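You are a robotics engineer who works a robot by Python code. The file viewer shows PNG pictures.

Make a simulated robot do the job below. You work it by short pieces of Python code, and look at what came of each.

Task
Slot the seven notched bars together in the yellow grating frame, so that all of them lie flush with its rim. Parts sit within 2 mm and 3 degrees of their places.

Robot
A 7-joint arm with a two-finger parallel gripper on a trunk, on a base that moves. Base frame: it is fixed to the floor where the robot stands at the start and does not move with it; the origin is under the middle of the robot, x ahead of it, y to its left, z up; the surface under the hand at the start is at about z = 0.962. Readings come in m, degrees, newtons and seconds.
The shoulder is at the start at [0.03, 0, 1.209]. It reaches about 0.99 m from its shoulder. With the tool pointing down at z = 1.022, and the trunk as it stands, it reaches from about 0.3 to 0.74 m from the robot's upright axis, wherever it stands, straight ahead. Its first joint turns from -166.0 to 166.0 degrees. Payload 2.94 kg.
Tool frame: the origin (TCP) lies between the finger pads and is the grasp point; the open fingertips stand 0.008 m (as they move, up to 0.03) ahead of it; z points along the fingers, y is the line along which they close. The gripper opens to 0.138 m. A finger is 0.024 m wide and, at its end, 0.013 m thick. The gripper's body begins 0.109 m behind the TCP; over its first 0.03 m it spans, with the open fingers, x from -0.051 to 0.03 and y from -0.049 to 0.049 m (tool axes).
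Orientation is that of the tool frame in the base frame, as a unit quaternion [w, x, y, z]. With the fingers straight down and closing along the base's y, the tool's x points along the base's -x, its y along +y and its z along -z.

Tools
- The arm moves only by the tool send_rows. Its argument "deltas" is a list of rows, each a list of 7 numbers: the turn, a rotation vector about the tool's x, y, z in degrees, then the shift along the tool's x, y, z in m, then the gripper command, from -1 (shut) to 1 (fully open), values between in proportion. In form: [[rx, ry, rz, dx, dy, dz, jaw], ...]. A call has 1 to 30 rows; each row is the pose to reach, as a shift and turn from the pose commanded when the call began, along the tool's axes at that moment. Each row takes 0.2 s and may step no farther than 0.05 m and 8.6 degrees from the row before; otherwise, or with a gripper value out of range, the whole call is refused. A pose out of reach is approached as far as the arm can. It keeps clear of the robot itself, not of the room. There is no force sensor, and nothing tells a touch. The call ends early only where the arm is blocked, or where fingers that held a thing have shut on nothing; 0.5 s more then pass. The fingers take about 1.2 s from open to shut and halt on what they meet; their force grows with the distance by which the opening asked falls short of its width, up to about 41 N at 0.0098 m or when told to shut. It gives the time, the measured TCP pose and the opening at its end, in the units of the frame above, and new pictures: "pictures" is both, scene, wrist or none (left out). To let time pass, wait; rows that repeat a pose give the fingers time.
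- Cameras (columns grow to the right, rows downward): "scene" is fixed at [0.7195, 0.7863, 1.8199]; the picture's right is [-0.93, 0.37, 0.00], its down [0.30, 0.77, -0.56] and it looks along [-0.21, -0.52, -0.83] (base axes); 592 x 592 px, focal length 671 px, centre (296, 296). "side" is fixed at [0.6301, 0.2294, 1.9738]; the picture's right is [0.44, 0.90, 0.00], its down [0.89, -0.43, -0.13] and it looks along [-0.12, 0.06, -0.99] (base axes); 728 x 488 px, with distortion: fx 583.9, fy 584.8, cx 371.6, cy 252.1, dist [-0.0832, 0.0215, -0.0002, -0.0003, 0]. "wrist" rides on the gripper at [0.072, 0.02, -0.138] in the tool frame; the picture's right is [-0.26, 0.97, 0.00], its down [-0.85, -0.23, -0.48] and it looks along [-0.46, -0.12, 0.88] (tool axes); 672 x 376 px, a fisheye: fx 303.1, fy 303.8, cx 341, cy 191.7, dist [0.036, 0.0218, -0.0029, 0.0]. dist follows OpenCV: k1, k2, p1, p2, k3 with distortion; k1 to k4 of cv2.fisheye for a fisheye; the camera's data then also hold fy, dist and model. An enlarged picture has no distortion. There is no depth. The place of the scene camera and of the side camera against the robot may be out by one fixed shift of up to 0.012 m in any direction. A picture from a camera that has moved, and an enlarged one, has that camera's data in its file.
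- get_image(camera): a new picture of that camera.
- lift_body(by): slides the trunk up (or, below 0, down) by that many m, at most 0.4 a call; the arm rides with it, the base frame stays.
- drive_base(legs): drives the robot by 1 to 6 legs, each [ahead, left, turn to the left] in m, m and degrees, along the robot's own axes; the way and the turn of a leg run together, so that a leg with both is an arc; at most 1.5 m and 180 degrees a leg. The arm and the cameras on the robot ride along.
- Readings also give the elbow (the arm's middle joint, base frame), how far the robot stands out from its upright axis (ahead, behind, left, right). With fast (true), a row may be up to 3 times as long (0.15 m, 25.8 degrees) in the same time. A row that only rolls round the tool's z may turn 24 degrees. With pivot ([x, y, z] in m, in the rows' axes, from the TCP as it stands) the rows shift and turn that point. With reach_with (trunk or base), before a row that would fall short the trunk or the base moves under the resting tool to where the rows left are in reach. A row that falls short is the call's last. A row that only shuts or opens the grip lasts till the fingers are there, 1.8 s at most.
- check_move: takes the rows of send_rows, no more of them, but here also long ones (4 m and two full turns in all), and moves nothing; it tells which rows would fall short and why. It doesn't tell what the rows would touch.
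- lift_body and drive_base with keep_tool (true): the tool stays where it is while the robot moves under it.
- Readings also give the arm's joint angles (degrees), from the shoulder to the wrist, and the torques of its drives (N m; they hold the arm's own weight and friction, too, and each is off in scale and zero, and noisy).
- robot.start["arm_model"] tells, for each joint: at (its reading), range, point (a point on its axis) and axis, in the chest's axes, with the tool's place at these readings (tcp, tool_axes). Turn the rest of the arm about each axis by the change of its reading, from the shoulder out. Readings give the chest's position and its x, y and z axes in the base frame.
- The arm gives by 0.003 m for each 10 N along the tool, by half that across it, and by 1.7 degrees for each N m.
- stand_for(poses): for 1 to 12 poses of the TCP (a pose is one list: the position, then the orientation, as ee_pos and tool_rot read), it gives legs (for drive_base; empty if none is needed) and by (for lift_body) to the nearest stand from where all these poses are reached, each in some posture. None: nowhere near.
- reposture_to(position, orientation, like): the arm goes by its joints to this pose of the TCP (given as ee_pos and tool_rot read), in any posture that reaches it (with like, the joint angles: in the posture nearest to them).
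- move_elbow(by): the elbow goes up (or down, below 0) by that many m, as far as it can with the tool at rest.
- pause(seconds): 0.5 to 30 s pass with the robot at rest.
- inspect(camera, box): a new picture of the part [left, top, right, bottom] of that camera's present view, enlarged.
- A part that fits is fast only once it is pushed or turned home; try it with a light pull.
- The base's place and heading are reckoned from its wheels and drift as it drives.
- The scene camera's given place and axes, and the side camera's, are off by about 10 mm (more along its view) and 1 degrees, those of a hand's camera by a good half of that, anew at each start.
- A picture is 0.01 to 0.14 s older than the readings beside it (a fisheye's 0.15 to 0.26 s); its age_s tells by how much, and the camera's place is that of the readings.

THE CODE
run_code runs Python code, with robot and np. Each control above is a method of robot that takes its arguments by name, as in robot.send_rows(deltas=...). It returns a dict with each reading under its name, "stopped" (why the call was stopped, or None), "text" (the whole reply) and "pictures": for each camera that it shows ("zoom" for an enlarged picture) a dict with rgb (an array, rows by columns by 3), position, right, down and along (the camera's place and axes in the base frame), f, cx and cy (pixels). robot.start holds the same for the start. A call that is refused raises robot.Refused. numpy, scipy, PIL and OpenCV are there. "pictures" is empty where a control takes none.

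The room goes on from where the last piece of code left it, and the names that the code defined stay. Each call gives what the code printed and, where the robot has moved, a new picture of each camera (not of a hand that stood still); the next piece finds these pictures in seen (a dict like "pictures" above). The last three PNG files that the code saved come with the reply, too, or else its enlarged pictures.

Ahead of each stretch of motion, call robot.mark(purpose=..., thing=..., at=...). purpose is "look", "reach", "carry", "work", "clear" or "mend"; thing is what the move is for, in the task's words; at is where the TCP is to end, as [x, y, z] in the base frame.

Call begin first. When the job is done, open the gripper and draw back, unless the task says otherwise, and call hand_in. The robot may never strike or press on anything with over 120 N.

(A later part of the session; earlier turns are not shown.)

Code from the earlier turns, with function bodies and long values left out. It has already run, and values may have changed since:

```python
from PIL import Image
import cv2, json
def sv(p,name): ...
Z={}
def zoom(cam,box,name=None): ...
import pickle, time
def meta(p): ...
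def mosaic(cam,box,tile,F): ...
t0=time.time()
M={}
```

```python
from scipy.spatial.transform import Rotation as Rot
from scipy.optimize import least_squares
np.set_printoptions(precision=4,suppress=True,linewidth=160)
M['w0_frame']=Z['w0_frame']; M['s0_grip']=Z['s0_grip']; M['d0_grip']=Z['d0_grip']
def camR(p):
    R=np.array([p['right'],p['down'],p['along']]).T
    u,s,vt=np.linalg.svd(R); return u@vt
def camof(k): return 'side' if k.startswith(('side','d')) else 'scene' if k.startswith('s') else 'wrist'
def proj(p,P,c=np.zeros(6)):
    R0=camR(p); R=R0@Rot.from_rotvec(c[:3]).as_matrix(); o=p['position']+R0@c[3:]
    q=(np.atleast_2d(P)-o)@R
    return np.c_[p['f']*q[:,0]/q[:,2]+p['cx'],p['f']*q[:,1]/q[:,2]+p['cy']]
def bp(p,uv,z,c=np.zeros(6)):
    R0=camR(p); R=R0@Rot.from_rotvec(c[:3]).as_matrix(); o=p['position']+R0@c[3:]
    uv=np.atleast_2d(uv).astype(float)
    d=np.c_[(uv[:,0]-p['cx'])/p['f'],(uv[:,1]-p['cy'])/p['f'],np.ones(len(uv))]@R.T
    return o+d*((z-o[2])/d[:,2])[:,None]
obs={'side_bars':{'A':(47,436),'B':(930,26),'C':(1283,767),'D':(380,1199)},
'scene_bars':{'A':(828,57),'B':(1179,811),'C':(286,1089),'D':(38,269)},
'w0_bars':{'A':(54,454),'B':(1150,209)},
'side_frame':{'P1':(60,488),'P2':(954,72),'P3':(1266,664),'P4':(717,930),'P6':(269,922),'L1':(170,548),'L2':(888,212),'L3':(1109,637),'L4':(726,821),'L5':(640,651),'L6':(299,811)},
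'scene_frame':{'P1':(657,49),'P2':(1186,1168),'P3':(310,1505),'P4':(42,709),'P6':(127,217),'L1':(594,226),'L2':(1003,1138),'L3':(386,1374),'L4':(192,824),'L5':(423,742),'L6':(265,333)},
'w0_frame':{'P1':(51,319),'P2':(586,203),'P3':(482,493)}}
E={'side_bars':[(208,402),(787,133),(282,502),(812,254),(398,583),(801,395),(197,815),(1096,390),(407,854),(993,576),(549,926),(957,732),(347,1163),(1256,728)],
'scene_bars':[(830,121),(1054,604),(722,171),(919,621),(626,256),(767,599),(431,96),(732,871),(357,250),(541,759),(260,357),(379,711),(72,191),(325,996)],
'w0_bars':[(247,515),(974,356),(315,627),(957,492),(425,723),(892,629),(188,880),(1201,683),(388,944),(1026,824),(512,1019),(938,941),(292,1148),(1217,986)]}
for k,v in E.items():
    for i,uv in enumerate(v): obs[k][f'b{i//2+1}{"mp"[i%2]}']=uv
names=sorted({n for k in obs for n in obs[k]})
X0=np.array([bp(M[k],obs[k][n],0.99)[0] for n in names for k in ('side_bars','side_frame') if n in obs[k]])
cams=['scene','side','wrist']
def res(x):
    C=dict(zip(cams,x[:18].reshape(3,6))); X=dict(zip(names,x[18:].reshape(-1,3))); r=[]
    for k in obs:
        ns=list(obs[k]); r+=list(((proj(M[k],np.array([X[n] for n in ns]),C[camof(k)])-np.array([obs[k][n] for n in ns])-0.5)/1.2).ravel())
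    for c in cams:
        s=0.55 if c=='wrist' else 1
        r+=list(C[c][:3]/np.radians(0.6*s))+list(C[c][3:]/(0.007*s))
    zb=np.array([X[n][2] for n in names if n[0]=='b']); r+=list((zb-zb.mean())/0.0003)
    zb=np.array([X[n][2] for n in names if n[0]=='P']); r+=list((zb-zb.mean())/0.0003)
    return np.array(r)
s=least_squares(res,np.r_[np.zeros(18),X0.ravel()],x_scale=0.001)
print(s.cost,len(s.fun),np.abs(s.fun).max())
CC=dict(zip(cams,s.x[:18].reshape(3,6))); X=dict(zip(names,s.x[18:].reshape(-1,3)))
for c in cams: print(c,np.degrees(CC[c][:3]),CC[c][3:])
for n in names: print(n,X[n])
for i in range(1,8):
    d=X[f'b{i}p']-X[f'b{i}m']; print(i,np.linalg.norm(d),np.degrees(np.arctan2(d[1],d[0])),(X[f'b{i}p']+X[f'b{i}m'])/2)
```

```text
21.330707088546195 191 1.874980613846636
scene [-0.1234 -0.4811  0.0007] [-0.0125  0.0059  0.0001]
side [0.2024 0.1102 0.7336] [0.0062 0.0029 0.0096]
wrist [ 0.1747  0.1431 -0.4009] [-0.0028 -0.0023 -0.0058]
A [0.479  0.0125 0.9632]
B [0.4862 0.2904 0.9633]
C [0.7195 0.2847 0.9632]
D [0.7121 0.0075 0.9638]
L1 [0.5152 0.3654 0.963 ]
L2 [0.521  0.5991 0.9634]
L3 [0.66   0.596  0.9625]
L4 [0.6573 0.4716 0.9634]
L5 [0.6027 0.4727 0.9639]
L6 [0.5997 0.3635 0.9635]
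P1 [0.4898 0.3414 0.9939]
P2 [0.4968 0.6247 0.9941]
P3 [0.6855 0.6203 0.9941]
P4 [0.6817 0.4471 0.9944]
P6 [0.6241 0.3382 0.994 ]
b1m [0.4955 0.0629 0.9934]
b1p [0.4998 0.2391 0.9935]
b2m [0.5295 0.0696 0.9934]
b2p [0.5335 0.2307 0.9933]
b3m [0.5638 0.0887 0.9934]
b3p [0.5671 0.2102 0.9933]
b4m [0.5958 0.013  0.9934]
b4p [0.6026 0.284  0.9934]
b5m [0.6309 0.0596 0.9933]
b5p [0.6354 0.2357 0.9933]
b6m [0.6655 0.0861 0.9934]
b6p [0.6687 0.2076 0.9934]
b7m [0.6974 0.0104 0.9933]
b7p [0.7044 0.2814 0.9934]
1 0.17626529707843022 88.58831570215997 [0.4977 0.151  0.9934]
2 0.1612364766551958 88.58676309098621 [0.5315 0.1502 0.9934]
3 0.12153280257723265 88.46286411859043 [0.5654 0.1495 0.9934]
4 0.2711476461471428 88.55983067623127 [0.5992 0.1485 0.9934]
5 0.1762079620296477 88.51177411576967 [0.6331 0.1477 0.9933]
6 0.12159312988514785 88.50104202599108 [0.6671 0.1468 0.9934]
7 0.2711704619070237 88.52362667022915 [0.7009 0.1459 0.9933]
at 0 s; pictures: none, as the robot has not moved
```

```python
def ray(p,uv,c):
    R0=camR(p); R=R0@Rot.from_rotvec(c[:3]).as_matrix(); o=p['position']+R0@c[3:]
    d=R@np.array([(uv[0]+.5-p['cx'])/p['f'],(uv[1]+.5-p['cy'])/p['f'],1]); return o,d/np.linalg.norm(d)
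# notches from the wrist view: points on the near face
N={1:[(380,452),(556,414),(816,357)],2:[(461,560),(732,504)],3:[(582,655),(750,620)],4:[(325,815),(573,766),(884,706),(1053,672)],5:[(502,885),(728,840),(888,810)],6:[(620,959),(773,930)],7:[(400,1088),(545,1062),(826,1012),(1065,969)]}
for i in N:
    a,b=X[f'b{i}m'],X[f'b{i}p']; L=np.linalg.norm(b-a); u=(b-a)/L; n=np.cross(u,[0,0,1]); c=(a+b)/2
    out=[]
    for uv in N[i]:
        o,d=ray(M['w0_bars'],uv,CC['wrist']); t=((c-0.0025*n-o)@n)/(d@n); P=o+t*d
        out.append((round((P-c)@u*1000,1),round((P-c)[2]*1000,1)))
    print(i,round(L*1000,1),out)
def ortho(p,c,org,yaw,z,xr,yr,res=0.0002):
    # rows: local x, columns: local y
    xs=np.arange(xr[0],xr[1],res)+res/2; ys=np.arange(yr[0],yr[1],res)+res/2
    XX,YY=np.meshgrid(xs,ys,indexing='ij'); cs,sn=np.cos(yaw),np.sin(yaw)
    P=np.c_[org[0]+cs*XX.ravel()-sn*YY.ravel(),org[1]+sn*XX.ravel()+cs*YY.ravel(),np.full(XX.size,z)]
    uv=(proj(p,P,c)-0.5).astype(np.float32).reshape(*XX.shape,2)
    return cv2.remap(p['rgb'],uv[...,0],uv[...,1],cv2.INTER_CUBIC)
d=X['P2']-X['P1']; fy=np.arctan2(d[1],d[0])-np.pi/2; print(np.degrees(fy))
Rz=lambda a:Rot.from_euler('z',a).as_matrix()
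for n in names:
    if n[0] in 'PL': print(n,(X[n]-X['P1'])@Rz(fy)*1000)
def tri(obs):
    A=np.zeros((3,3));b=np.zeros(3)
    for k,uv in obs:
        o,d=ray(M[k],uv,CC[camof(k)]); Q=np.eye(3)-np.outer(d,d); A+=Q; b+=Q@o
    return np.linalg.solve(A,b)
posts=[((181,470),(675,190)),((215,455),(691,227)),((323,405),(748,349)),((357,389),(766,388)),((588,283),(899,672)),((624,266),(918,715)),((805,181),(1035,964)),((839,165),(1057,1012)),
((968,199),(1001,1191)),((986,233),(958,1208)),((1041,337),(802,1267)),((1059,371),(756,1285)),((1149,539),(504,1381)),((1167,573),(455,1399)),
((139,586),(537,134)),((155,620),(495,147)),((207,729),(361,190)),((224,762),(318,204))]
for a,b in posts: print((tri([('side_frame',a),('scene_frame',b)])-X['P1'])@Rz(fy)*1000)
```

```text
1 176.3 [(np.float64(-54.8), np.float64(-15.1)), (np.float64(-10.1), np.float64(-14.6)), (np.float64(54.0), np.float64(-14.5))]
2 161.2 [(np.float64(-42.3), np.float64(-15.2)), (np.float64(27.9), np.float64(-14.3))]
3 121.5 [(np.float64(-17.9), np.float64(-14.1)), (np.float64(26.8), np.float64(-14.6))]
4 271.1 [(np.float64(-97.3), np.float64(-14.6)), (np.float64(-27.3), np.float64(-14.7)), (np.float64(57.5), np.float64(-14.0)), (np.float64(102.3), np.float64(-14.4))]
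5 176.2 [(np.float64(-54.9), np.float64(-13.7)), (np.float64(9.7), np.float64(-14.7)), (np.float64(54.4), np.float64(-14.5))]
6 121.6 [(np.float64(-27.7), np.float64(-14.3)), (np.float64(17.0), np.float64(-14.7))]
7 271.2 [(np.float64(-102.1), np.float64(-14.7)), (np.float64(-57.2), np.float64(-14.8)), (np.float64(27.7), np.float64(-14.7)), (np.float64(97.6), np.float64(-14.9))]
-1.4281756914016328
L1 [ 24.7763  24.5714 -30.8789]
L2 [ 24.7756 258.4079 -30.4793]
L3 [163.8647 258.7447 -31.4328]
L4 [164.2105 134.2798 -30.4838]
L5 [109.6516 134.0339 -30.0553]
L6 [109.3592  24.8486 -30.4396]
P1 [0. 0. 0.]
P2 [  0.     283.3931   0.1289]
P3 [188.7049 283.7003   0.1499]
P4 [189.2671 110.4106   0.4897]
P6 [134.3956   0.1026   0.1006]
[ 8.8765 34.0536 -7.0222]
[ 9.1351 44.6399 -6.9154]
[ 9.1025 78.7592 -7.0411]
[ 9.1341 89.4958 -6.8247]
[  9.08   163.0586  -7.4673]
[  9.4443 174.1349  -6.0024]
[  8.9453 232.7547  -7.2676]
[  8.9825 243.6668  -7.1075]
[ 34.322  273.0221  -8.9462]
[ 44.7854 273.1134  -8.581 ]
[ 78.9476 273.1302  -8.5274]
[ 89.5295 273.201   -8.3286]
[143.7709 273.4127  -7.7031]
[154.3781 273.352   -7.3231]
[34.0093  8.7898 -6.5582]
[44.693   8.6745 -6.5896]
[78.7076  8.5404 -6.9601]
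[89.3616  8.7415 -6.7746]
at 0 s; pictures: none, as the robot has not moved
```

```python
def crop(k,box,s=4,gain=1.0):
    im=(M[k] if isinstance(k,str) else k)['rgb'][box[1]:box[3],box[0]:box[2]]
    im=cv2.resize(im,None,fx=s,fy=s,interpolation=cv2.INTER_CUBIC)
    return (255*(im/255.)**(1/gain)).astype(np.uint8)
a=np.vstack([np.hstack([crop('scene_bars',[990,580,1100,690],4,1.4),crop('scene_bars',[800,420,910,530],4,1.2),crop('scene_frame',[285,170,395,280],4)]),
np.hstack([crop('w0_bars',[1110,605,1220,715],4,1.6),crop('w0_bars',[1010,640,1120,750],4,1.6),crop('side_bars',[260,440,370,550],4,1.3)])])
Image.fromarray(a).save('a.png')
print(bp(M['side_bars'],[(13,125),(40,193),(275,2)],0.93,CC['side']))
def toolq(psi):
    R=Rz(np.radians(psi))@np.diag([-1,1,-1.]); q=Rot.from_matrix(R).as_quat(); return [q[3],q[0],q[1],q[2]]
poses=[[0.70,0.146,1.005]+toolq(88.5),[0.498,0.151,1.005]+toolq(88.5),[0.644,0.535,1.005]+toolq(88.5),[0.60,0.577,1.005]+toolq(0),[0.70,0.146,1.07]+toolq(88.5),[0.644,0.535,1.07]+toolq(88.5)]
print(robot.stand_for(poses=poses)['text'])
```

```text
[[0.3854 0.0346 0.93  ]
 [0.4075 0.0333 0.93  ]
 [0.3868 0.12   0.93  ]]
legs: [[0.075, 0.3, 0.0]]
by: 0.0
at 0 s; pictures: scene, wrist, side, a.png
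```

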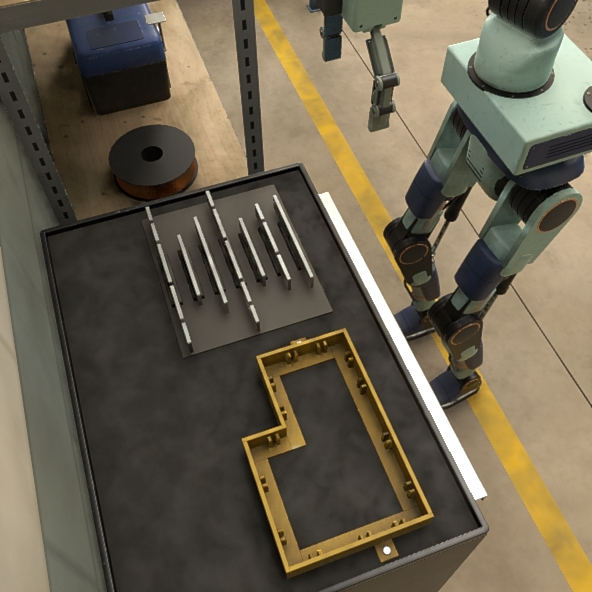

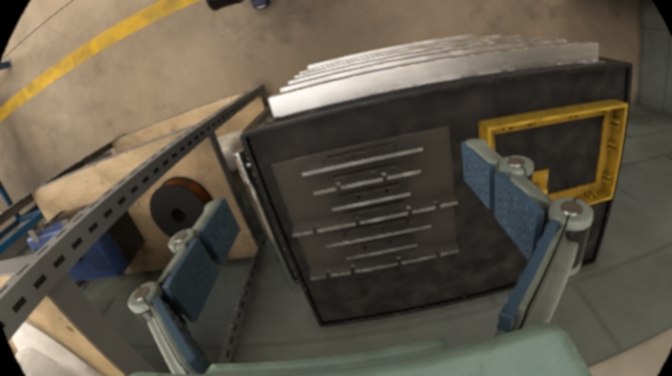

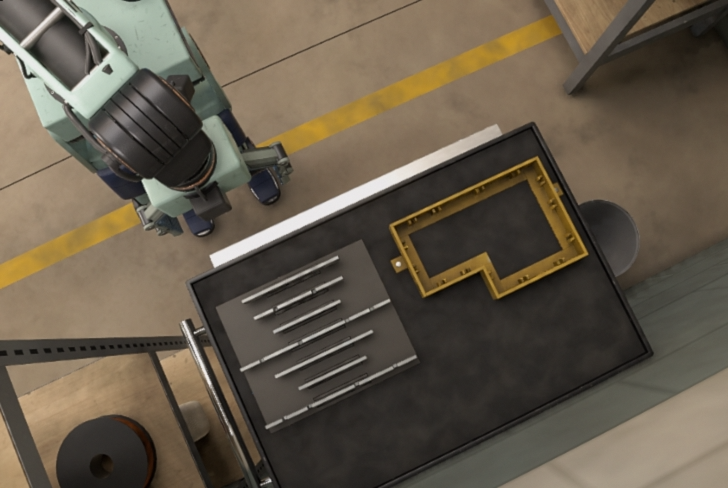

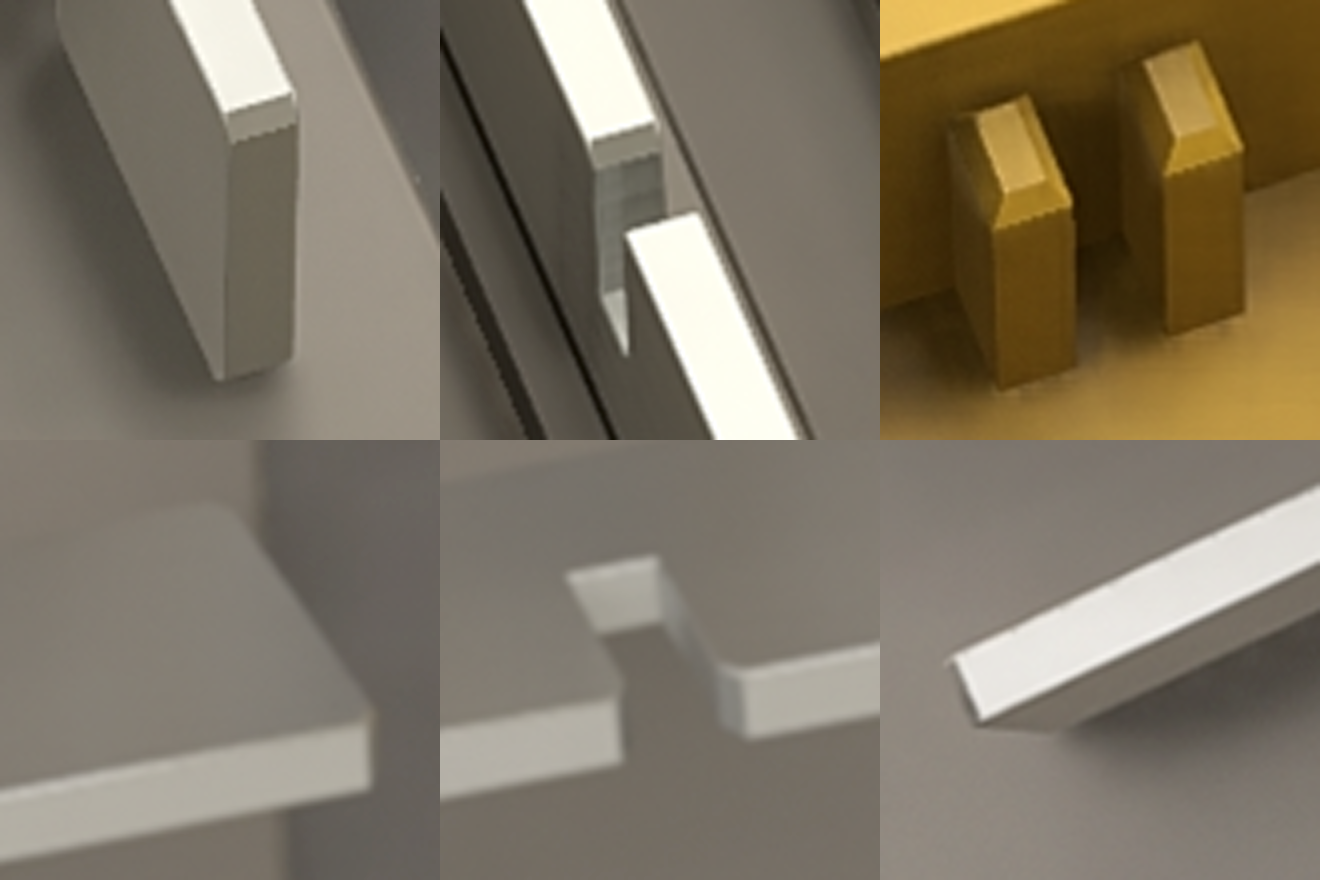

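```python
from scipy.ndimage import map_coordinates, gaussian_filter1d
def T_(R=None,t=None):
    T=np.eye(4)
    if R is not None: T[:3,:3]=R
    if t is not None: T[:3,3]=t
    return T
def E6(c): return T_(Rot.from_rotvec(c[:3]).as_matrix(),c[3:])
def L6(T): return np.r_[Rot.from_matrix(T[:3,:3]).as_rotvec(),T[:3,3]]
def show(T): c=L6(T); return 'rot(deg) %s  t(mm) %s'%(np.round(np.degrees(c[:3]),2),np.round(c[3:]*1000,2))
inv=np.linalg.inv
def ap(T,P): return np.asarray(P)@T[:3,:3].T+T[:3,3]
def camT(p): return T_(camR(p),p['position'])
def pj(p,Tc,P):
    q=(P-Tc[:3,3])@Tc[:3,:3]; z=np.maximum(q[...,2],1e-4)
    return np.stack([p['f']*q[...,0]/z+p['cx']-.5,p['f']*q[...,1]/z+p['cy']-.5],-1)
TF=T_(Rz(fy),[X['P1'][0],X['P1'][1],0.994])   # frame: outer rim corner
G=dict(X1=134.8,X2=189.6,Y=284.4,Y1=110.7,tw=5.,zl=-30.5,lw=24.8,gap=5.7,pw=5.,pd=13.,pz=-9.5,
       sx0=39.5,sx1=84.4,sx2=149.6,sy0=39.4,sy1=84.4,sy2=169.2,sy3=239.)
def slots(g):
    t=g['tw']
    return [('y',g['sx0'],0,g['Y']),('y',g['sx1'],0,g['Y']),('y',g['sx2'],g['Y1'],g['Y']),('x',g['sy0'],0,g['X1']),('x',g['sy1'],0,g['X1']),('x',g['sy2'],0,g['X2']),('x',g['sy3'],0,g['X2'])]
def frame_geo(g):
    def poly(d,z): return np.array([[d,d,z],[d,g['Y']-d,z],[g['X2']-d,g['Y']-d,z],[g['X2']-d,g['Y1']+d,z],[g['X1']-d,g['Y1']+d,z],[g['X1']-d,d,z]])
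    S=[];B=[]
    for d,z in ((0,0),(g['tw'],0),(g['lw'],g['zl'])):
        p=poly(d,z); S+=[[p[i],p[(i+1)%6]] for i in range(6)]
    a,b=poly(0,0),poly(g['tw'],-33)
    for i in range(6):
        q=np.array([a[i],a[(i+1)%6],b[i],b[(i+1)%6]]); B.append([q.min(0),q.max(0)])
    for ax,c,e0,e1 in slots(g):
        f=(lambda u,v,z:[u,v,z]) if ax=='y' else (lambda u,v,z:[v,u,z])
        for e,w in ((e0+g['pd'],e0),(e1-g['pd'],e1)):
            for sg in (-1,1):
                u0,u1=c+sg*g['gap']/2,c+sg*(g['gap']/2+g['pw'])
                for u in (u0,u1): S.append([f(u,e,g['zl']+3),f(u,e,g['pz']-1)])
                q=np.array([f(u0,e,g['zl']),f(u1,w,g['pz'])]); B.append([q.min(0),q.max(0)])
    return np.array(S)/1000,np.array(B)/1000
BAR={1:dict(L=176.8,n=[-55.2,-10.3,54.6],up=0),2:dict(L=161.8,n=[-42.2,27.8],up=1),3:dict(L=122,n=[-17.3,27.6],up=0),4:dict(L=272.1,n=[-97.6,-27.5,57.6,102.5],up=1),
     5:dict(L=176.8,n=[-54.6,10.3,55.2],up=0),6:dict(L=122,n=[-27.6,17.3],up=0),7:dict(L=272.1,n=[-102.5,-57.6,27.5,97.6],up=1)}
GB=dict(th=5.,nw=8.2,H=30.,ch=0.8,nb=5.7)
def bar_geo(b,gb,full=False):
    # bar frame: origin top centre, y along the bar, z up
    h=gb['th']/2;L=b['L']/2;H=gb['H'];Lf=L+gb['ch']; S=[];B=[]
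    e=[-L]+([v for n in b['n'] for v in (n-gb['nw']/2,n+gb['nw']/2)] if b['up'] else [])+[L]
    for a,c in zip(e[::2],e[1::2]):
        S+=[[[s*h,a,0],[s*h,c,0]] for s in (-1,1)]+[[[-h,v,0],[h,v,0]] for v in (a,c)]
        B.append([[-h,a,-H],[h,c,0]])
    B.append([[-h,-Lf,-H],[h,Lf,-H/2]])
    if full:
        for s in (-1,1):
            S+=[[[s*h,v,-3],[s*h,v,-H+3]] for v in (-Lf,Lf)]
            e=[-L]+([v for n in b['n'] for v in (n-gb['nw']/2,n+gb['nw']/2)] if not b['up'] else [])+[L]
            S+=[[[s*h,a,-H],[s*h,c,-H]] for a,c in zip(e[::2],e[1::2])]
            for n in b['n']:
                for v in (n-gb['nb']/2,n+gb['nb']/2): S.append([[s*h,v,-H/2],[s*h,v,-2.5 if b['up'] else -H+2.5]])
    return np.array(S)/1000,np.array(B)/1000
def hidden(P,o,occ,eps=0.00015):
    hid=np.zeros(len(P),bool)
    for T,B in occ:
        Ti=inv(T); p=ap(Ti,P); d=ap(Ti,o)-p; d[np.abs(d)<1e-12]=1e-12
        for lo,hi in B:
            t1=(lo+eps-p)/d;t2=(hi-eps-p)/d
            tn=np.minimum(t1,t2).max(1);tx=np.maximum(t1,t2).min(1)
            hid|=(tx>np.maximum(tn,0))&(tn<1)
    return hid
def measure(p,Tc,S,occ,R=5,step=0.004,thr=3.0,mask=None,sig=1.0):
    idx=[];ts=[];hl=[]
    for i,(a,b) in enumerate(S):
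        l=np.linalg.norm(b-a); n=max(1,int(round((l-0.002)/step)))
        m=0.001/l; t=m+(1-2*m)*(np.arange(n)+.5)/n; idx+=[i]*n; ts+=list(t); hl+=[(1-2*m)/n/2]*n
    idx=np.array(idx);ts=np.array(ts);hl=np.array(hl); D=S[idx,1]-S[idx,0]; P=S[idx,0]+ts[:,None]*D
    uv=pj(p,Tc,P); tv=pj(p,Tc,P+hl[:,None]*D)-uv; tl=np.linalg.norm(tv,axis=1)
    H,W=p['rgb'].shape[:2]; m=R+tl+3
    ok=(~hidden(P,Tc[:3,3],occ))&(uv[:,0]>m)&(uv[:,1]>m)&(uv[:,0]<W-m)&(uv[:,1]<H-m)&(tl>1.5)&(((P-Tc[:3,3])@Tc[:3,2])>0.03)
    idx,ts,uv,tv,tl=idx[ok],ts[ok],uv[ok],tv[ok],tl[ok]
    n=np.c_[-tv[:,1],tv[:,0]]/tl[:,None]; r=np.arange(-R-3,R+3.01,0.5); w=np.linspace(-1,1,7)
    Q=uv[:,None,None]+n[:,None,None]*r[None,:,None,None]+tv[:,None,None]*w[None,None,:,None]
    pr=np.stack([map_coordinates(p['rgb'][...,c],[Q[...,1],Q[...,0]],order=1,output=float).mean(2) for c in range(3)],-1)
    g=np.linalg.norm(gaussian_filter1d(pr,2*sig,axis=1,order=1),axis=2)*2/np.sqrt(3)
    pk=np.zeros_like(g,bool); pk[:,1:-1]=(g[:,1:-1]>=g[:,:-2])&(g[:,1:-1]>g[:,2:]); pk&=np.abs(r)<=R
    k=np.argmax(g*pk*np.exp(-(r/R)**2/2),1).clip(1,len(r)-2); ar=np.arange(len(k))
    a,b,c=g[ar,k-1],g[ar,k],g[ar,k+1]; off=r[k]+0.25*(a-c)/np.minimum(a-2*b+c,-1e-9)
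    ok=(b>thr)&pk[ar,k]&(pr.sum(2).min(1)>1)
    if mask is not None: ok&=mask[uv[:,1].astype(int),uv[:,0].astype(int)]
    return dict(idx=idx[ok],t=ts[ok],uv=(uv+n*off[:,None])[ok],n=n[ok],w=np.minimum(1,b[ok]/10))
def eres(p,Tc,S,m):
    P=S[m['idx'],0]+m['t'][:,None]*(S[m['idx'],1]-S[m['idx'],0])
    return ((pj(p,Tc,P)-m['uv'])*m['n']).sum(1)*m['w']
def draw(p,Tc,S,occ=None,m=None,im=None,col=(255,0,0)):
    im=p['rgb'].copy() if im is None else im
    P=np.vstack([a+np.linspace(0,1,max(3,int(np.linalg.norm(b-a)/0.0007)))[:,None]*(b-a) for a,b in S])
    if occ: P=P[~hidden(P,Tc[:3,3],occ)]
    P=P[(P-Tc[:3,3])@Tc[:3,2]>0.02]
    uv=np.round(pj(p,Tc,P)).astype(int); H,W=im.shape[:2]; uv=uv[(uv[:,0]>=0)&(uv[:,1]>=0)&(uv[:,0]<W)&(uv[:,1]<H)]
    im[uv[:,1],uv[:,0]]=col
    if m is not None:
        for u in m['uv']: cv2.circle(im,tuple(np.round(u).astype(int).tolist()),1,(0,255,0),-1)
    return im
import copy
par={}
for c in cams:
    for j in range(6): par[c,j]=CC[c][j]*1000
for k in G: par['G',k]=G[k]
for k in ('th','nw'): par['GB',k]=GB[k]
par['zb']=993.4
for i in BAR:
    c=(X[f'b{i}p']+X[f'b{i}m'])/2; par[i,'x']=c[0]*1000;par[i,'y']=c[1]*1000;par[i,'a']=np.radians(-1.46)*1000;par[i,'L']=BAR[i]['L']/1.0035
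    if BAR[i]['up']:
        for j,n in enumerate(BAR[i]['n']): par[i,j]=n/1.0035
for k in ('X1','X2','Y','Y1','sx0','sx1','sx2','sy0','sy1','sy2','sy3'): par['G',k]/=1.0035
def world(par):
    g={k:par['G',k] for k in G}; gb=dict(GB,th=par['GB','th'],nw=par['GB','nw'])
    S,B=frame_geo(g); SS=[ap(TF,S)];occ=[(TF,B)]
    for i in BAR:
        b=dict(L=par[i,'L'],up=BAR[i]['up'],n=[par.get((i,j),n) for j,n in enumerate(BAR[i]['n'])])
        T=T_(Rz(par[i,'a']/1000),np.array([par[i,'x'],par[i,'y'],par['zb']])/1000); S,B=bar_geo(b,gb); SS.append(ap(T,S)); occ.append((T,B))
    return np.vstack(SS),occ
vs=['side_bars','side_frame','scene_bars','scene_frame','w0_bars','w0_frame']
vT=lambda k,par: camT(M[k])@E6(np.array([par[camof(k),j] for j in range(6)])/1000)
keys=[k for k in par if k not in [('G','pz')]]
for R in (5,3,2.5):
    S,occ=world(par); ms={k:measure(M[k],vT(k,par),S,occ,R=R) for k in vs}; x0=np.array([par[k] for k in keys])
    def f(x):
        q=dict(par);q.update(zip(keys,x)); S,_=world(q)
        return np.concatenate([eres(M[k],vT(k,q),S,ms[k]) for k in vs]+[(x-x0)*0.02,[10*(np.hypot(q[7,'x']-q[1,'x'],q[7,'y']-q[1,'y'])-204)]])
    s=least_squares(f,x0,loss='soft_l1',f_scale=0.4,max_nfev=25); par.update(zip(keys,s.x)); print(R,len(s.fun),np.median(np.abs(s.fun)),np.std(s.fun))
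print({k:round(float(v),2) for k,v in par.items()})
S,occ=world(par)
Image.fromarray(draw(M['scene_frame'],vT('scene_frame',par),S,occ)).save('a.png')
```

```text
5 4313 0.17303711309523379 0.48403077838718733
3 4295 0.16741645493518165 0.37019685230373917
2.5 4285 0.16599649923711796 0.34839331601742773
{('scene', 0): -3.87, ('scene', 1): -8.65, ('scene', 2): 0.04, ('scene', 3): -12.4, ('scene', 4): 4.25, ('scene', 5): -3.89, ('side', 0): 1.23, ('side', 1): 3.02, ('side', 2): 12.39, ('side', 3): 5.8, ('side', 4): 1.03, ('side', 5): 6.32, ('wrist', 0): 1.13, ('wrist', 1): 3.34, ('wrist', 2): -7.22, ('wrist', 3): -3.04, ('wrist', 4): -2.39, ('wrist', 5): -6.54, ('G', 'X1'): 134.98, ('G', 'X2'): 189.98, ('G', 'Y'): 284.98, ('G', 'Y1'): 110.04, ('G', 'tw'): 4.87, ('G', 'zl'): -30.01, ('G', 'lw'): 24.91, ('G', 'gap'): 5.7, ('G', 'pw'): 5.1, ('G', 'pd'): 12.9, ('G', 'pz'): -9.5, ('G', 'sx0'): 39.96, ('G', 'sx1'): 84.99, ('G', 'sx2'): 150.04, ('G', 'sy0'): 39.86, ('G', 'sy1'): 84.93, ('G', 'sy2'): 169.96, ('G', 'sy3'): 240.01, ('GB', 'th'): 4.99, ('GB', 'nw'): 8.05, 'zb': 994.14, (1, 'x'): 498.03, (1, 'y'): 151.04, (1, 'a'): -24.92, (1, 'L'): 176.78, (2, 'x'): 532.01, (2, 'y'): 150.21, (2, 'a'): -24.71, (2, 'L'): 161.77, (2, 0): -42.52, (2, 1): 27.5, (3, 'x'): 566.01, (3, 'y'): 149.37, (3, 'a'): -25.02, (3, 'L'): 121.78, (4, 'x'): 600.0, (4, 'y'): 148.48, (4, 'a'): -24.92, (4, 'L'): 271.98, (4, 0): -97.49, (4, 1): -27.46, (4, 2): 57.58, (4, 3): 102.59, (5, 'x'): 633.98, (5, 'y'): 147.68, (5, 'a'): -25.06, (5, 'L'): 176.85, (6, 'x'): 667.98, (6, 'y'): 146.85, (6, 'a'): -25.44, (6, 'L'): 121.82, (7, 'x'): 701.97, (7, 'y'): 145.97, (7, 'a'): -25.18, (7, 'L'): 272.0, (7, 0): -102.54, (7, 1): -57.52, (7, 2): 27.56, (7, 3): 97.59}
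at 0 s; pictures: a.png
```

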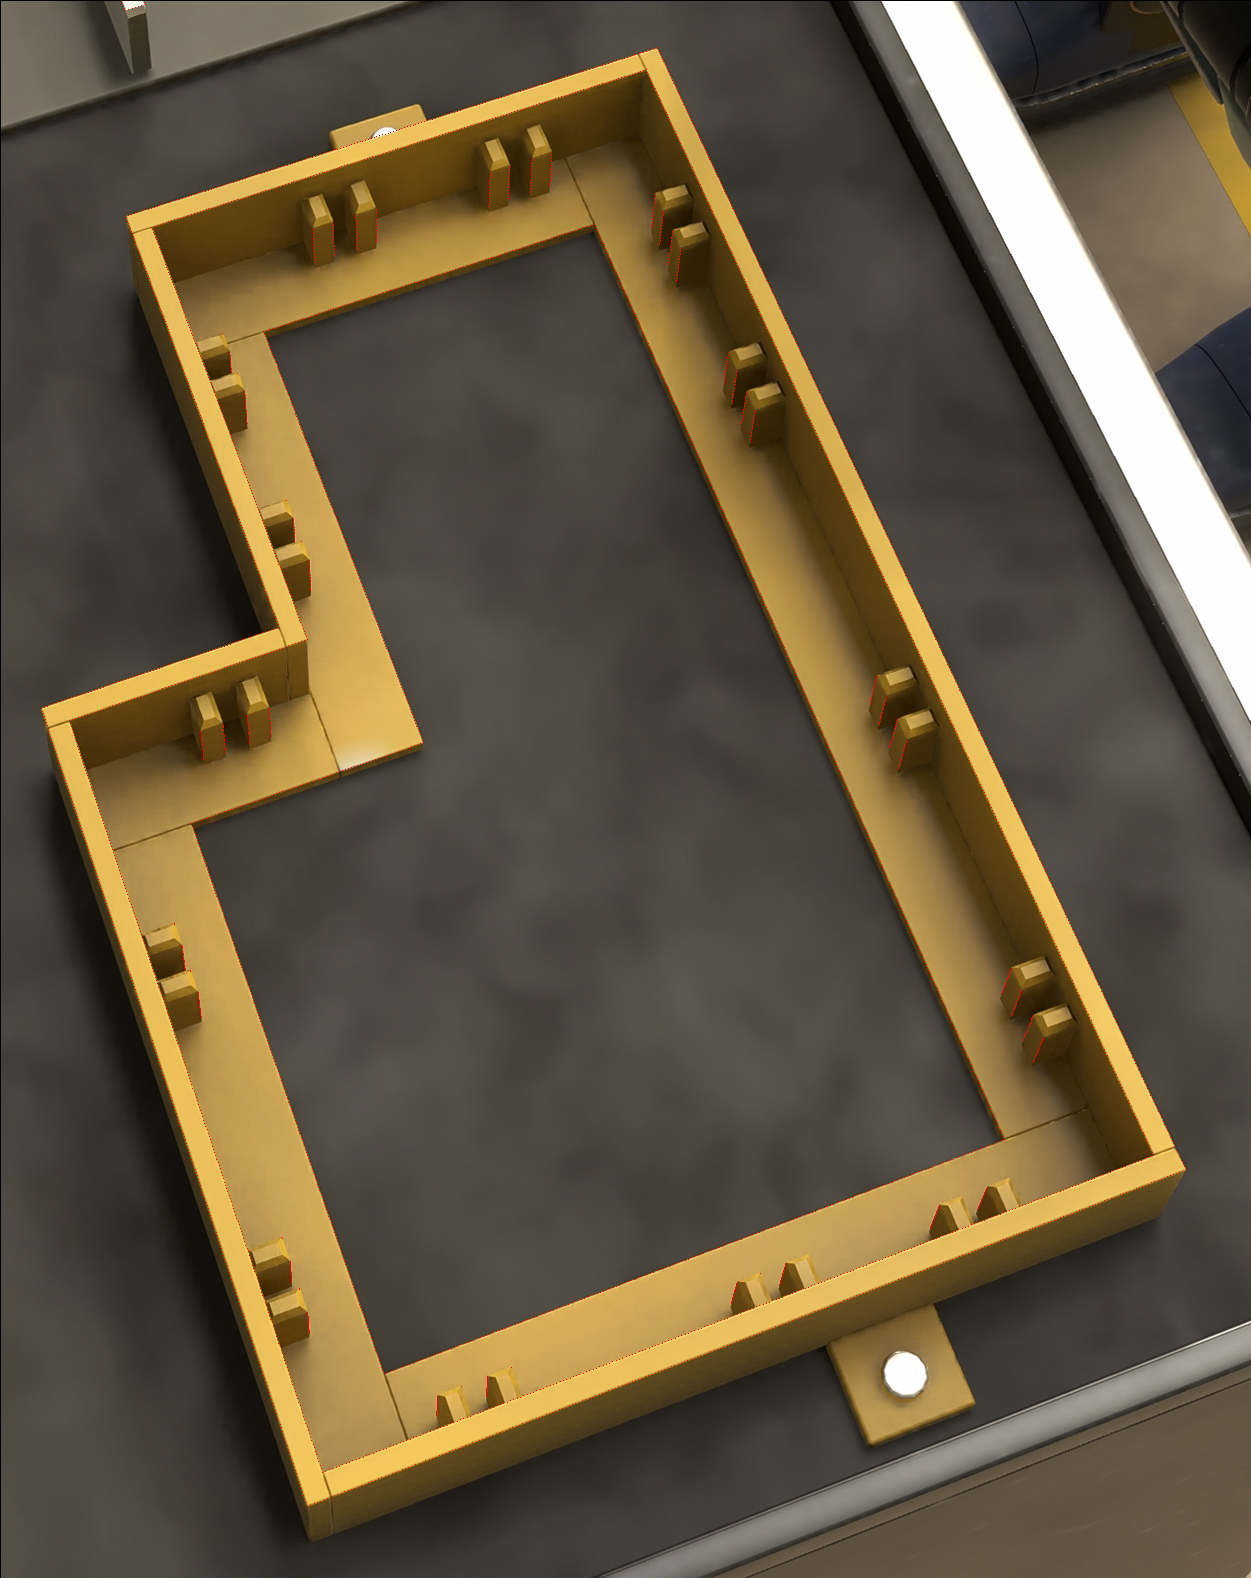

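```python
G.update(X1=135,X2=190,Y=285,Y1=110,tw=4.95,zl=-30,lw=24.95,gap=5.7,pw=5.05,pd=12.95,sx0=40,sx1=85,sx2=150,sy0=40,sy1=85,sy2=170,sy3=240)
GB.update(th=5,nw=8.1,ch=1.2,nb=5.7)
BAR={1:dict(L=176.9,n=[-55,-10,55],up=0),2:dict(L=161.9,n=[-42.5,27.5],up=1),3:dict(L=121.9,n=[-17.5,27.5],up=0),4:dict(L=271.9,n=[-97.5,-27.5,57.5,102.5],up=1),
     5:dict(L=176.9,n=[-55,10,55],up=0),6:dict(L=121.9,n=[-27.5,17.5],up=0),7:dict(L=271.9,n=[-102.5,-57.5,27.5,97.5],up=1)}
TB={i:T_(Rz(par[i,'a']/1000),np.array([par[i,'x'],par[i,'y'],994.1])/1000) for i in BAR}
TB0=copy.deepcopy(TB)
CE={c:E6(np.array([par[c,j] for j in range(6)])/1000) for c in cams}
def poseT(r):
    q=r['tool_rot']; return T_(Rot.from_quat([q[1],q[2],q[3],q[0]]).as_matrix(),r['ee_pos'])
robot.mark(purpose='reach',thing='long notched bar',at=[0.467,0.447,1.248])
r=robot.drive_base(legs=[[0.06,0.30,0]]); print(r['text'])
last=r
```

```text
time: 3.2
ee_pos: [0.466, 0.445, 1.2493]
tool_rot: [0.0, 0.0, 1.0, 0.001]
width: 0.1381
joint angles: [-19.4, 3.4, 1.9, 99.7, -0.1, 76.9, 21.3]
joint torques: [-0.12, -9.32, 0.7, -8.84, 0.11, -0.1, -0.07]
elbow: [0.1396, 0.3163, 1.569]
trunk travel left (down, up): [-0.43, 0.024]
robot x, y, heading: [0.0607, 0.3016, -0.0]
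stands out: [0.458, 0.283, 0.283, 0.283]
chest position: [0.058, 0.2981, 1.2095]
chest axes: [[1.0, 0.0003, 0.0002], [-0.0003, 1.0, 0.0005], [-0.0002, -0.0005, 1.0]]
at 3 s; pictures: scene, wrist, side
```

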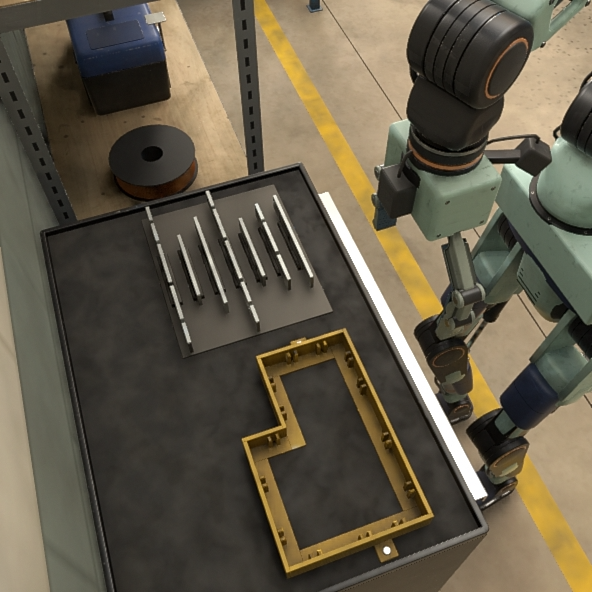

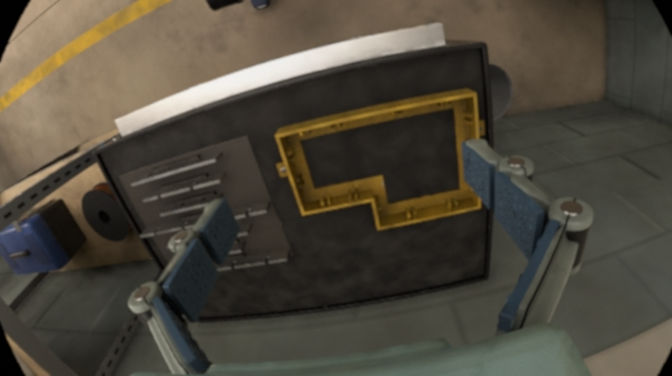

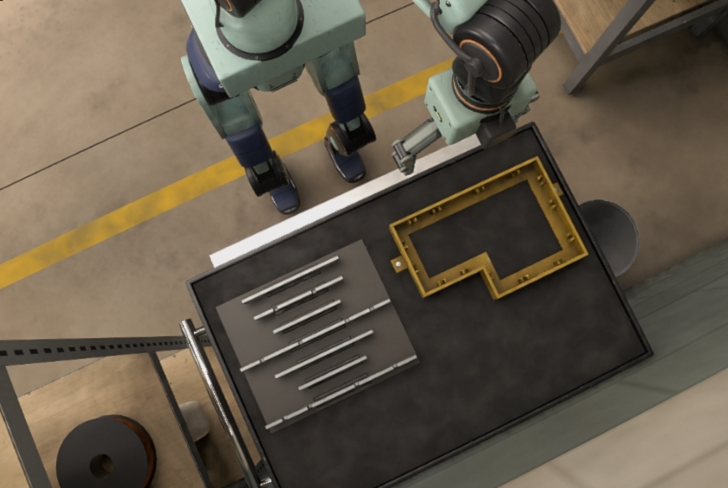

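```python
def rawpj(cam,Tc,P):
    p=robot.start['pictures'][cam]; q=(P-Tc[:3,3])@Tc[:3,:3]
    if cam=='wrist':
        r=np.hypot(q[:,0],q[:,1]); th=np.arctan2(r,q[:,2]); k=p['dist']; td=th*(1+k[0]*th**2+k[1]*th**4+k[2]*th**6); xy=q[:,:2]*(td/r)[:,None]
    else:
        xy=q[:,:2]/q[:,2:]
        if cam=='side': r2=(xy**2).sum(1,keepdims=True); xy=xy*(1+p['dist'][0]*r2+p['dist'][1]*r2**2)
    return xy*p['f']+[p['cx'],p['cy']]
def tiles(cam,Tc,S,size=None,mar=10):
    P=np.vstack([a+np.linspace(0,1,max(2,int(np.linalg.norm(b-a)/0.005)))[:,None]*(b-a) for a,b in S])
    H,W=robot.start['pictures'][cam]['rgb'].shape[:2]
    tw,th=size or {'wrist':(150,150),'scene':(125,125),'side':(150,100)}[cam]
    uv=rawpj(cam,Tc,P); lo,hi=(np.array([25,0]),np.array([W-15,H])) if cam=='wrist' else (np.array([0,0]),np.array([W,H]))
    uv=uv[((uv>lo)&(uv<hi)).all(1)]
    if not len(uv): return []
    l,t=np.maximum(uv.min(0)-mar,lo); r,b=np.minimum(uv.max(0)+mar,hi); out=[]
    def starts(a,b,w,lo,hi):
        if b-a<=w: return [int(np.clip((a+b-w)/2,lo,hi-w))]
        return [int(v) for v in np.linspace(a,b-w,int(np.ceil((b-a-w)/(w*.95)))+1)]
    for y in starts(t,b,th,lo[1],hi[1]):
        for x in starts(l,r,tw,lo[0],hi[0]):
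            if ((uv>[x,y])&(uv<[x+tw,y+th])).all(1).sum()>3:
                p=robot.inspect(camera=cam,box=[x,y,x+tw,y+th])['pictures']['zoom']; p['box']=[x,y,x+tw,y+th]; out.append(p)
    return out
def statics(skip=(),frame=True,bars=None):
    S,B=frame_geo(G); SS=[ap(TF,S)] if frame else [];occ=[(TF,B)]
    for i in BAR:
        if i in skip: continue
        S,B=bar_geo(BAR[i],GB); occ.append((TB[i],B))
        if bars is None or i in bars: SS.append(ap(TB[i],S))
    return np.vstack(SS),occ
def gripocc(Tt,w):
    h=w/2; tip=0.010 if w>0.1 else 0.032
    B=[[[-0.06,-0.055,-0.30],[0.034,0.055,-0.105]],[[-0.09,-0.03,-0.22],[0,0.03,-0.12]]]
    for s in (-1,1):
        for (y0,y1,z0,z1,xw) in ((h-0.0005,h+0.018,tip-0.03,tip,0.014),(h-0.0005,h+0.03,tip-0.06,tip-0.03,0.02),(min(h,0.01),max(h+0.04,0.06),-0.11,tip-0.06,0.02)):
            B.append([[-xw,min(s*y0,s*y1),z0],[xw,max(s*y0,s*y1),z1]])
    return (Tt,np.array(B))
def fitcam(ts,Tc,S,occ,Rs=(14,7,4,3),sig=1.3,verbose=True):
    for R in Rs:
        ms=[measure(p,Tc,S,occ,R=R,sig=sig,thr=1.5) for p in ts]
        s=least_squares(lambda x:np.concatenate([eres(p,Tc@E6(x/1000),S,m) for p,m in zip(ts,ms)]+[x*0.01]),np.zeros(6),loss='soft_l1' if R>4 else 'cauchy',f_scale=0.5)
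        Tc=Tc@E6(s.x/1000)
    if verbose: print('fit n',len(s.fun),'med',np.round(np.median(np.abs(s.fun)),2),'sd',np.round(np.sqrt(np.diag(inv(s.jac.T@s.jac)))*0.5,3))
    return Tc,ms
def sheet(ims,name,w=660,cols=2):
    ims=[cv2.resize(i,(w,int(w*i.shape[0]/i.shape[1])),interpolation=cv2.INTER_AREA) for i in ims]; h=max(i.shape[0] for i in ims)
    out=np.zeros((h*((len(ims)+cols-1)//cols),w*cols,3),np.uint8)
    for k,i in enumerate(ims): out[k//cols*h:k//cols*h+i.shape[0],k%cols*w:k%cols*w+w]=i
    Image.fromarray(out).save(name)
HN=inv(poseT(robot.start))@camT(robot.start['pictures']['wrist']); print(HN)
HE=HN@CE['wrist']; WB=np.eye(4)
Tt=poseT(last); S,occ=statics(); occ.append(gripocc(Tt,last['width']))
ts=tiles('wrist',Tt@HE,S); print(len(ts), show(inv(Tt@HN)@camT(ts[0])))
Tc,ms=fitcam(ts,Tt@HE,S,occ,Rs=(20,12,7,4,3))
print(show(inv(Tt@HE)@Tc))
CAL=[dict(r=last,Tc=Tc)]
sheet([draw(p,Tc,S,occ,m) for p,m in zip(ts,ms)],'a.png',cols=3,w=600)
```

```text
[[-0.2622 -0.8485 -0.4597  0.0717]
 [ 0.965  -0.2292 -0.1273  0.0199]
 [ 0.0026 -0.477   0.8789 -0.1387]
 [ 0.      0.      0.      1.    ]]
6 rot(deg) [ 0.05  0.11 -0.02]  t(mm) [-0.16 -0.84  0.34]
fit n 1413 med 0.26 sd [0.417 0.279 0.083 0.134 0.185 0.049]
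rot(deg) [ 0.07 -0.08 -0.03]  t(mm) [0.82 2.36 2.15]
at 3 s; pictures: a.png
```

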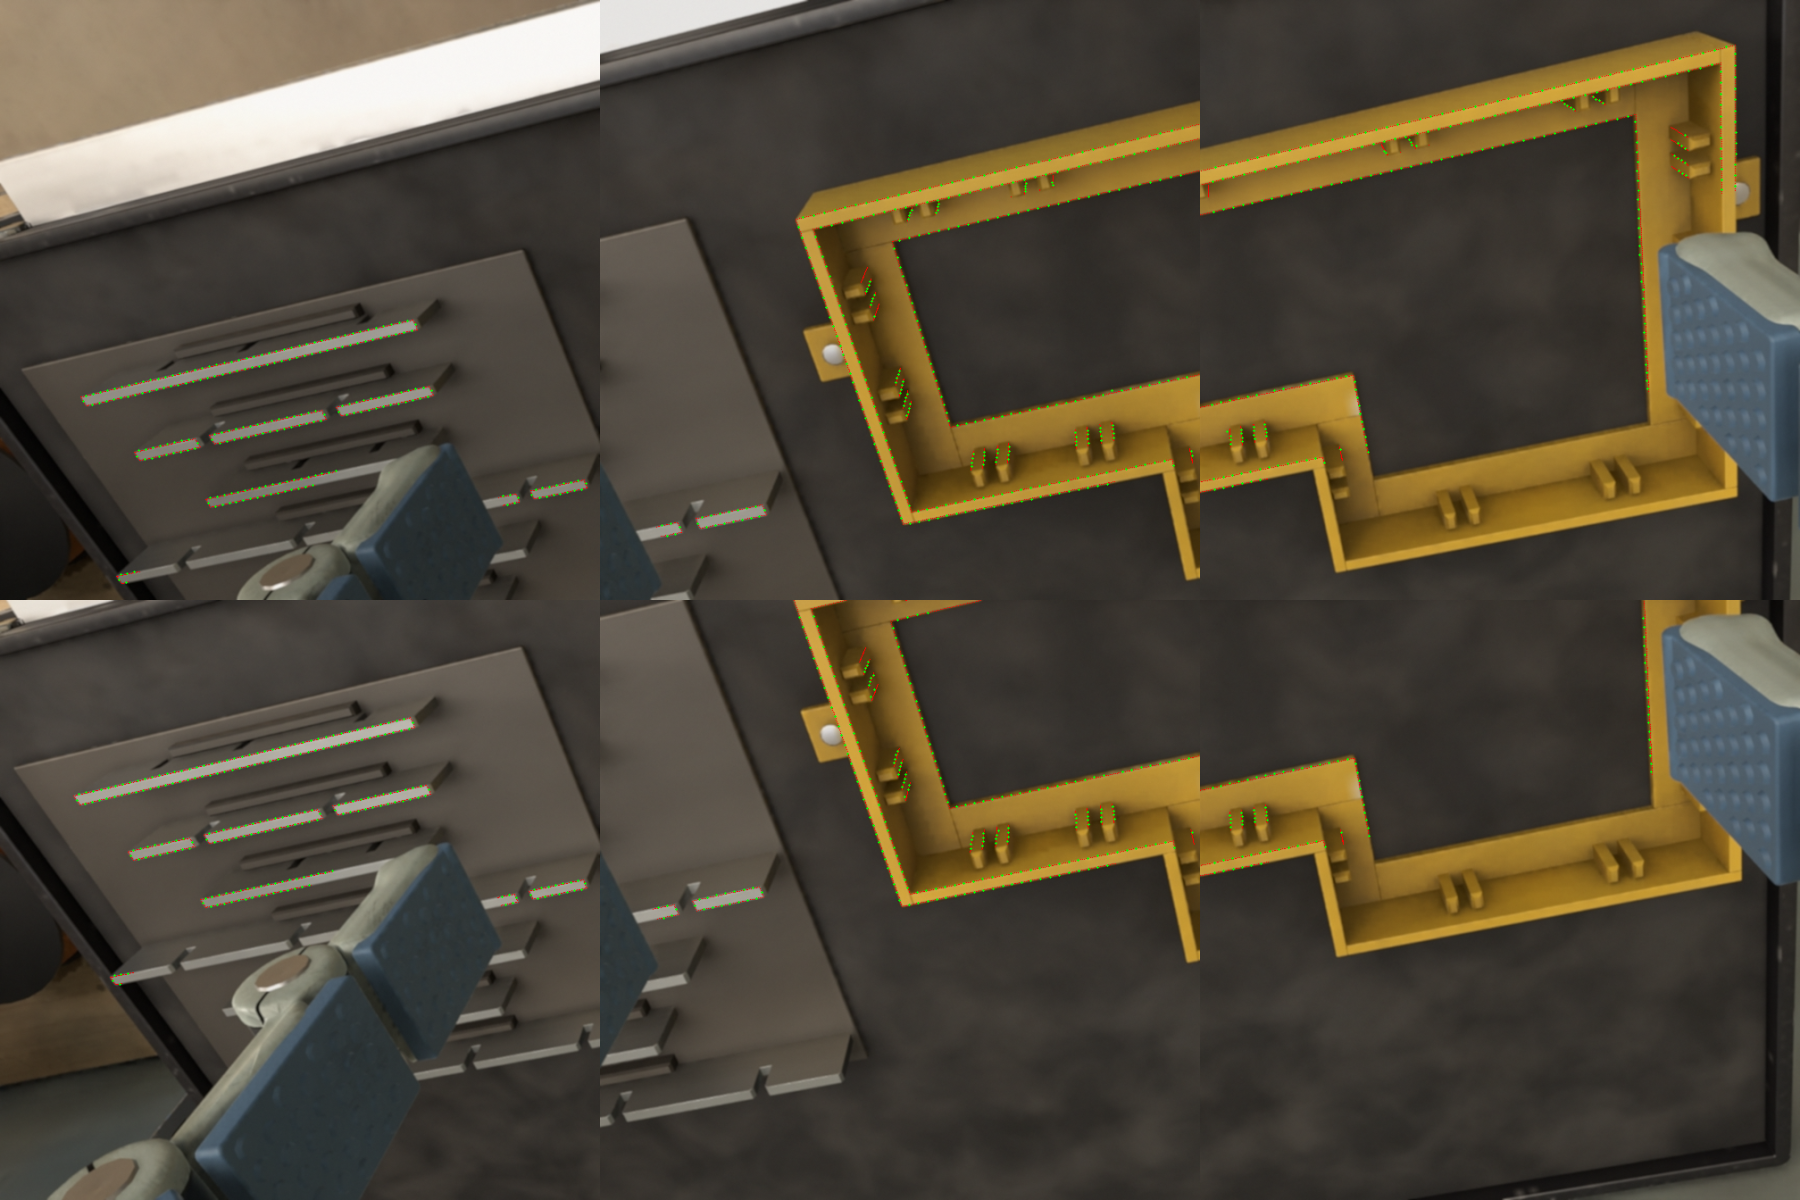

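```python
def gripocc(Tt,w):
    h=w/2; tip=0.010 if w>0.1 else 0.032
    B=[[[-0.06,-0.052,-0.30],[0.028,0.052,-0.112]],[[-0.09,-0.03,-0.22],[0,0.03,-0.12]]]
    for s in (-1,1):
        for (y0,y1,z0,z1,xw) in ((h-0.0005,h+0.018,tip-0.03,tip,0.014),(h-0.0005,h+0.03,tip-0.06,tip-0.03,0.018),(min(h,0.01),max(h+0.04,0.06),-0.11,tip-0.06,0.018)):
            B.append([[-xw,min(s*y0,s*y1),z0],[xw,max(s*y0,s*y1),z1]])
    return (Tt,np.array(B))
CAL[0]['m']=camT(ts[0])
Rn=np.array([[-0.2622,-0.8485,-0.4597],[0.965,-0.2305,-0.125],[0,-0.4766,0.8792]]); u_,_,v_=np.linalg.svd(Rn); HN=T_(u_@v_,[0.072,0.02,-0.138])
print(camT(ts[0])@inv(HN)); print(camT(robot.start['pictures']['wrist'])@inv(HN))
DOWN=np.diag([-1,1,-1.])
def tool(p,psi): return T_(Rz(np.radians(psi))@DOWN,p)
Tcmd=tool((np.array(last['ee_pos'])+(camT(ts[0])@inv(HN))[:3,3])/2,0)
jaw=lambda w: float(np.clip(-1+2*w/0.138,-1,1))
def rows(Ts,js):
    out=[]
    for T,j in zip(Ts,js):
        c=L6(inv(Tcmd)@T); out.append([*map(float,np.degrees(c[:3])),*map(float,c[3:]),float(j)])
    return out
def send(Ts,js):
    global Tcmd,last
    if np.isscalar(js): js=[js]*len(Ts)
    r=robot.send_rows(deltas=rows(Ts,js)); last=r
    if r['stopped']: print('STOPPED',r['text'])
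    else: Tcmd=Ts[-1].copy()
    print('t',r['time'],'pos',r['ee_pos'],'w',r['width'],'| err',show(inv(Ts[-1])@poseT(r)),'\n   q',r['joint angles'],'tq',r['joint torques'],'chest',r['chest position'])
    return r
def ease(n,a=0.2):
    t=np.linspace(0,1,1001); v=np.minimum(1,np.minimum(t,1-t)/a+0.15); s=np.r_[0,np.cumsum((v[1:]+v[:-1])/2)]; return np.interp(np.arange(1,n+1)/n,t,s/s[-1])
sm=lambda u:(lambda v:v*v*(3-2*v))(np.clip(u,0,1))
def path(T1,dpsi,up=0.0,down=0.0,arc=0.03,vmax=0.04,vv=0.022,T0=None):
    """straight up by `up`, an arc that turns by dpsi (deg, about vertical), straight down by `down`"""
    T0=Tcmd if T0 is None else T0
    z=np.array([0,0,1.]); p0,p1=T0[:3,3],T1[:3,3]; a,b=p0+up*z,p1+down*z; u=np.linspace(0,1,400)[:,None]
    c0=a+arc*z if up>0 else a+(b-a)*[.3,.3,0.1]; c1=b+arc*z
    P=np.vstack([p0+u*(a-p0),(1-u)**3*a+3*u*(1-u)**2*c0+3*u*u*(1-u)*c1+u**3*b,b+u*(p1-b)])
    h=np.linalg.norm(P[:,:2]-p0[:2],axis=1); f=h/h[-1]
    Rr=Rot.from_matrix(T0[:3,:3].T@Rz(np.radians(dpsi)).T@T1[:3,:3]).as_rotvec(); assert np.linalg.norm(Rr)<0.1
    v=np.r_[np.full(400,vv),np.full(400,vmax),np.full(399,vv)]
    c=np.r_[0,np.cumsum(np.maximum(np.linalg.norm(np.diff(P,axis=0),axis=1)/v,np.abs(np.diff(f)*dpsi)/8.0)+1e-9)]
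    n=min(30,int(np.ceil(c[-1]+2))); s=ease(n,2.0/n)*c[-1]
    out=[]
    for si in s:
        fi=np.interp(si,c,f); out.append(T_(Rz(np.radians(dpsi*fi))@T0[:3,:3]@Rot.from_rotvec(Rr*fi).as_matrix(),[np.interp(si,c,P[:,k]) for k in range(3)]))
    st=np.array([L6(inv(a)@b) for a,b in zip([T0]+out,out)]); print('rows',n,'max step',np.degrees(np.linalg.norm(st[:,:3],axis=1)).max().round(2),np.linalg.norm(st[:,3:],axis=1).max().round(4))
    return out
def line(T1,n,T0=None,a=0.3):
    T0=Tcmd if T0 is None else T0; c=L6(inv(T0)@T1); return [T0@E6(c*s) for s in ease(n,a)]
WB=CAL[0]['Tc']@inv(HE)@inv(Tcmd); print(show(WB))
p=ap(inv(WB),TB[7][:3,3])+[0,0,0.055]
Ts=path(tool(p,88.57),88.57,down=0.01,arc=0.07)
js=[jaw(0.138+(0.02-0.138)*min(1,(k+1)/(len(Ts)-4))) for k in range(len(Ts))]
print(robot.check_move(deltas=rows(Ts,js))['text'])
robot.mark(purpose='reach',thing='long notched bar',at=p.round(4).tolist())
send(Ts,js)
```

```text
[[-1.     -0.0013 -0.0006  0.4656]
 [-0.0013  1.      0.001   0.4448]
 [ 0.0006  0.001  -1.      1.2492]
 [ 0.      0.      0.      1.    ]]
[[-1.     -0.     -0.0001  0.407 ]
 [-0.      1.     -0.0006  0.1462]
 [ 0.0001 -0.0006 -1.      1.2489]
 [ 0.      0.      0.      1.    ]]
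rot(deg) [ 0.05  0.09 -0.01]  t(mm) [ 1.19  1.2  -0.56]
rows 15 max step 7.15 0.0357
every row is in reach
t 6.6 pos [0.7003, 0.1478, 1.0509] w 0.0204 | err rot(deg) [-0.25 -0.24 -0.05]  t(mm) [-1.95 -1.   -0.34] 
   q [16.0, 48.9, 3.8, 63.0, -3.0, 68.4, -101.1] tq [-0.8, -21.02, 0.75, -8.92, -0.09, -0.09, -0.02] chest [0.0589, 0.3, 1.2097]
at 7 s; pictures: scene, wrist, side
```

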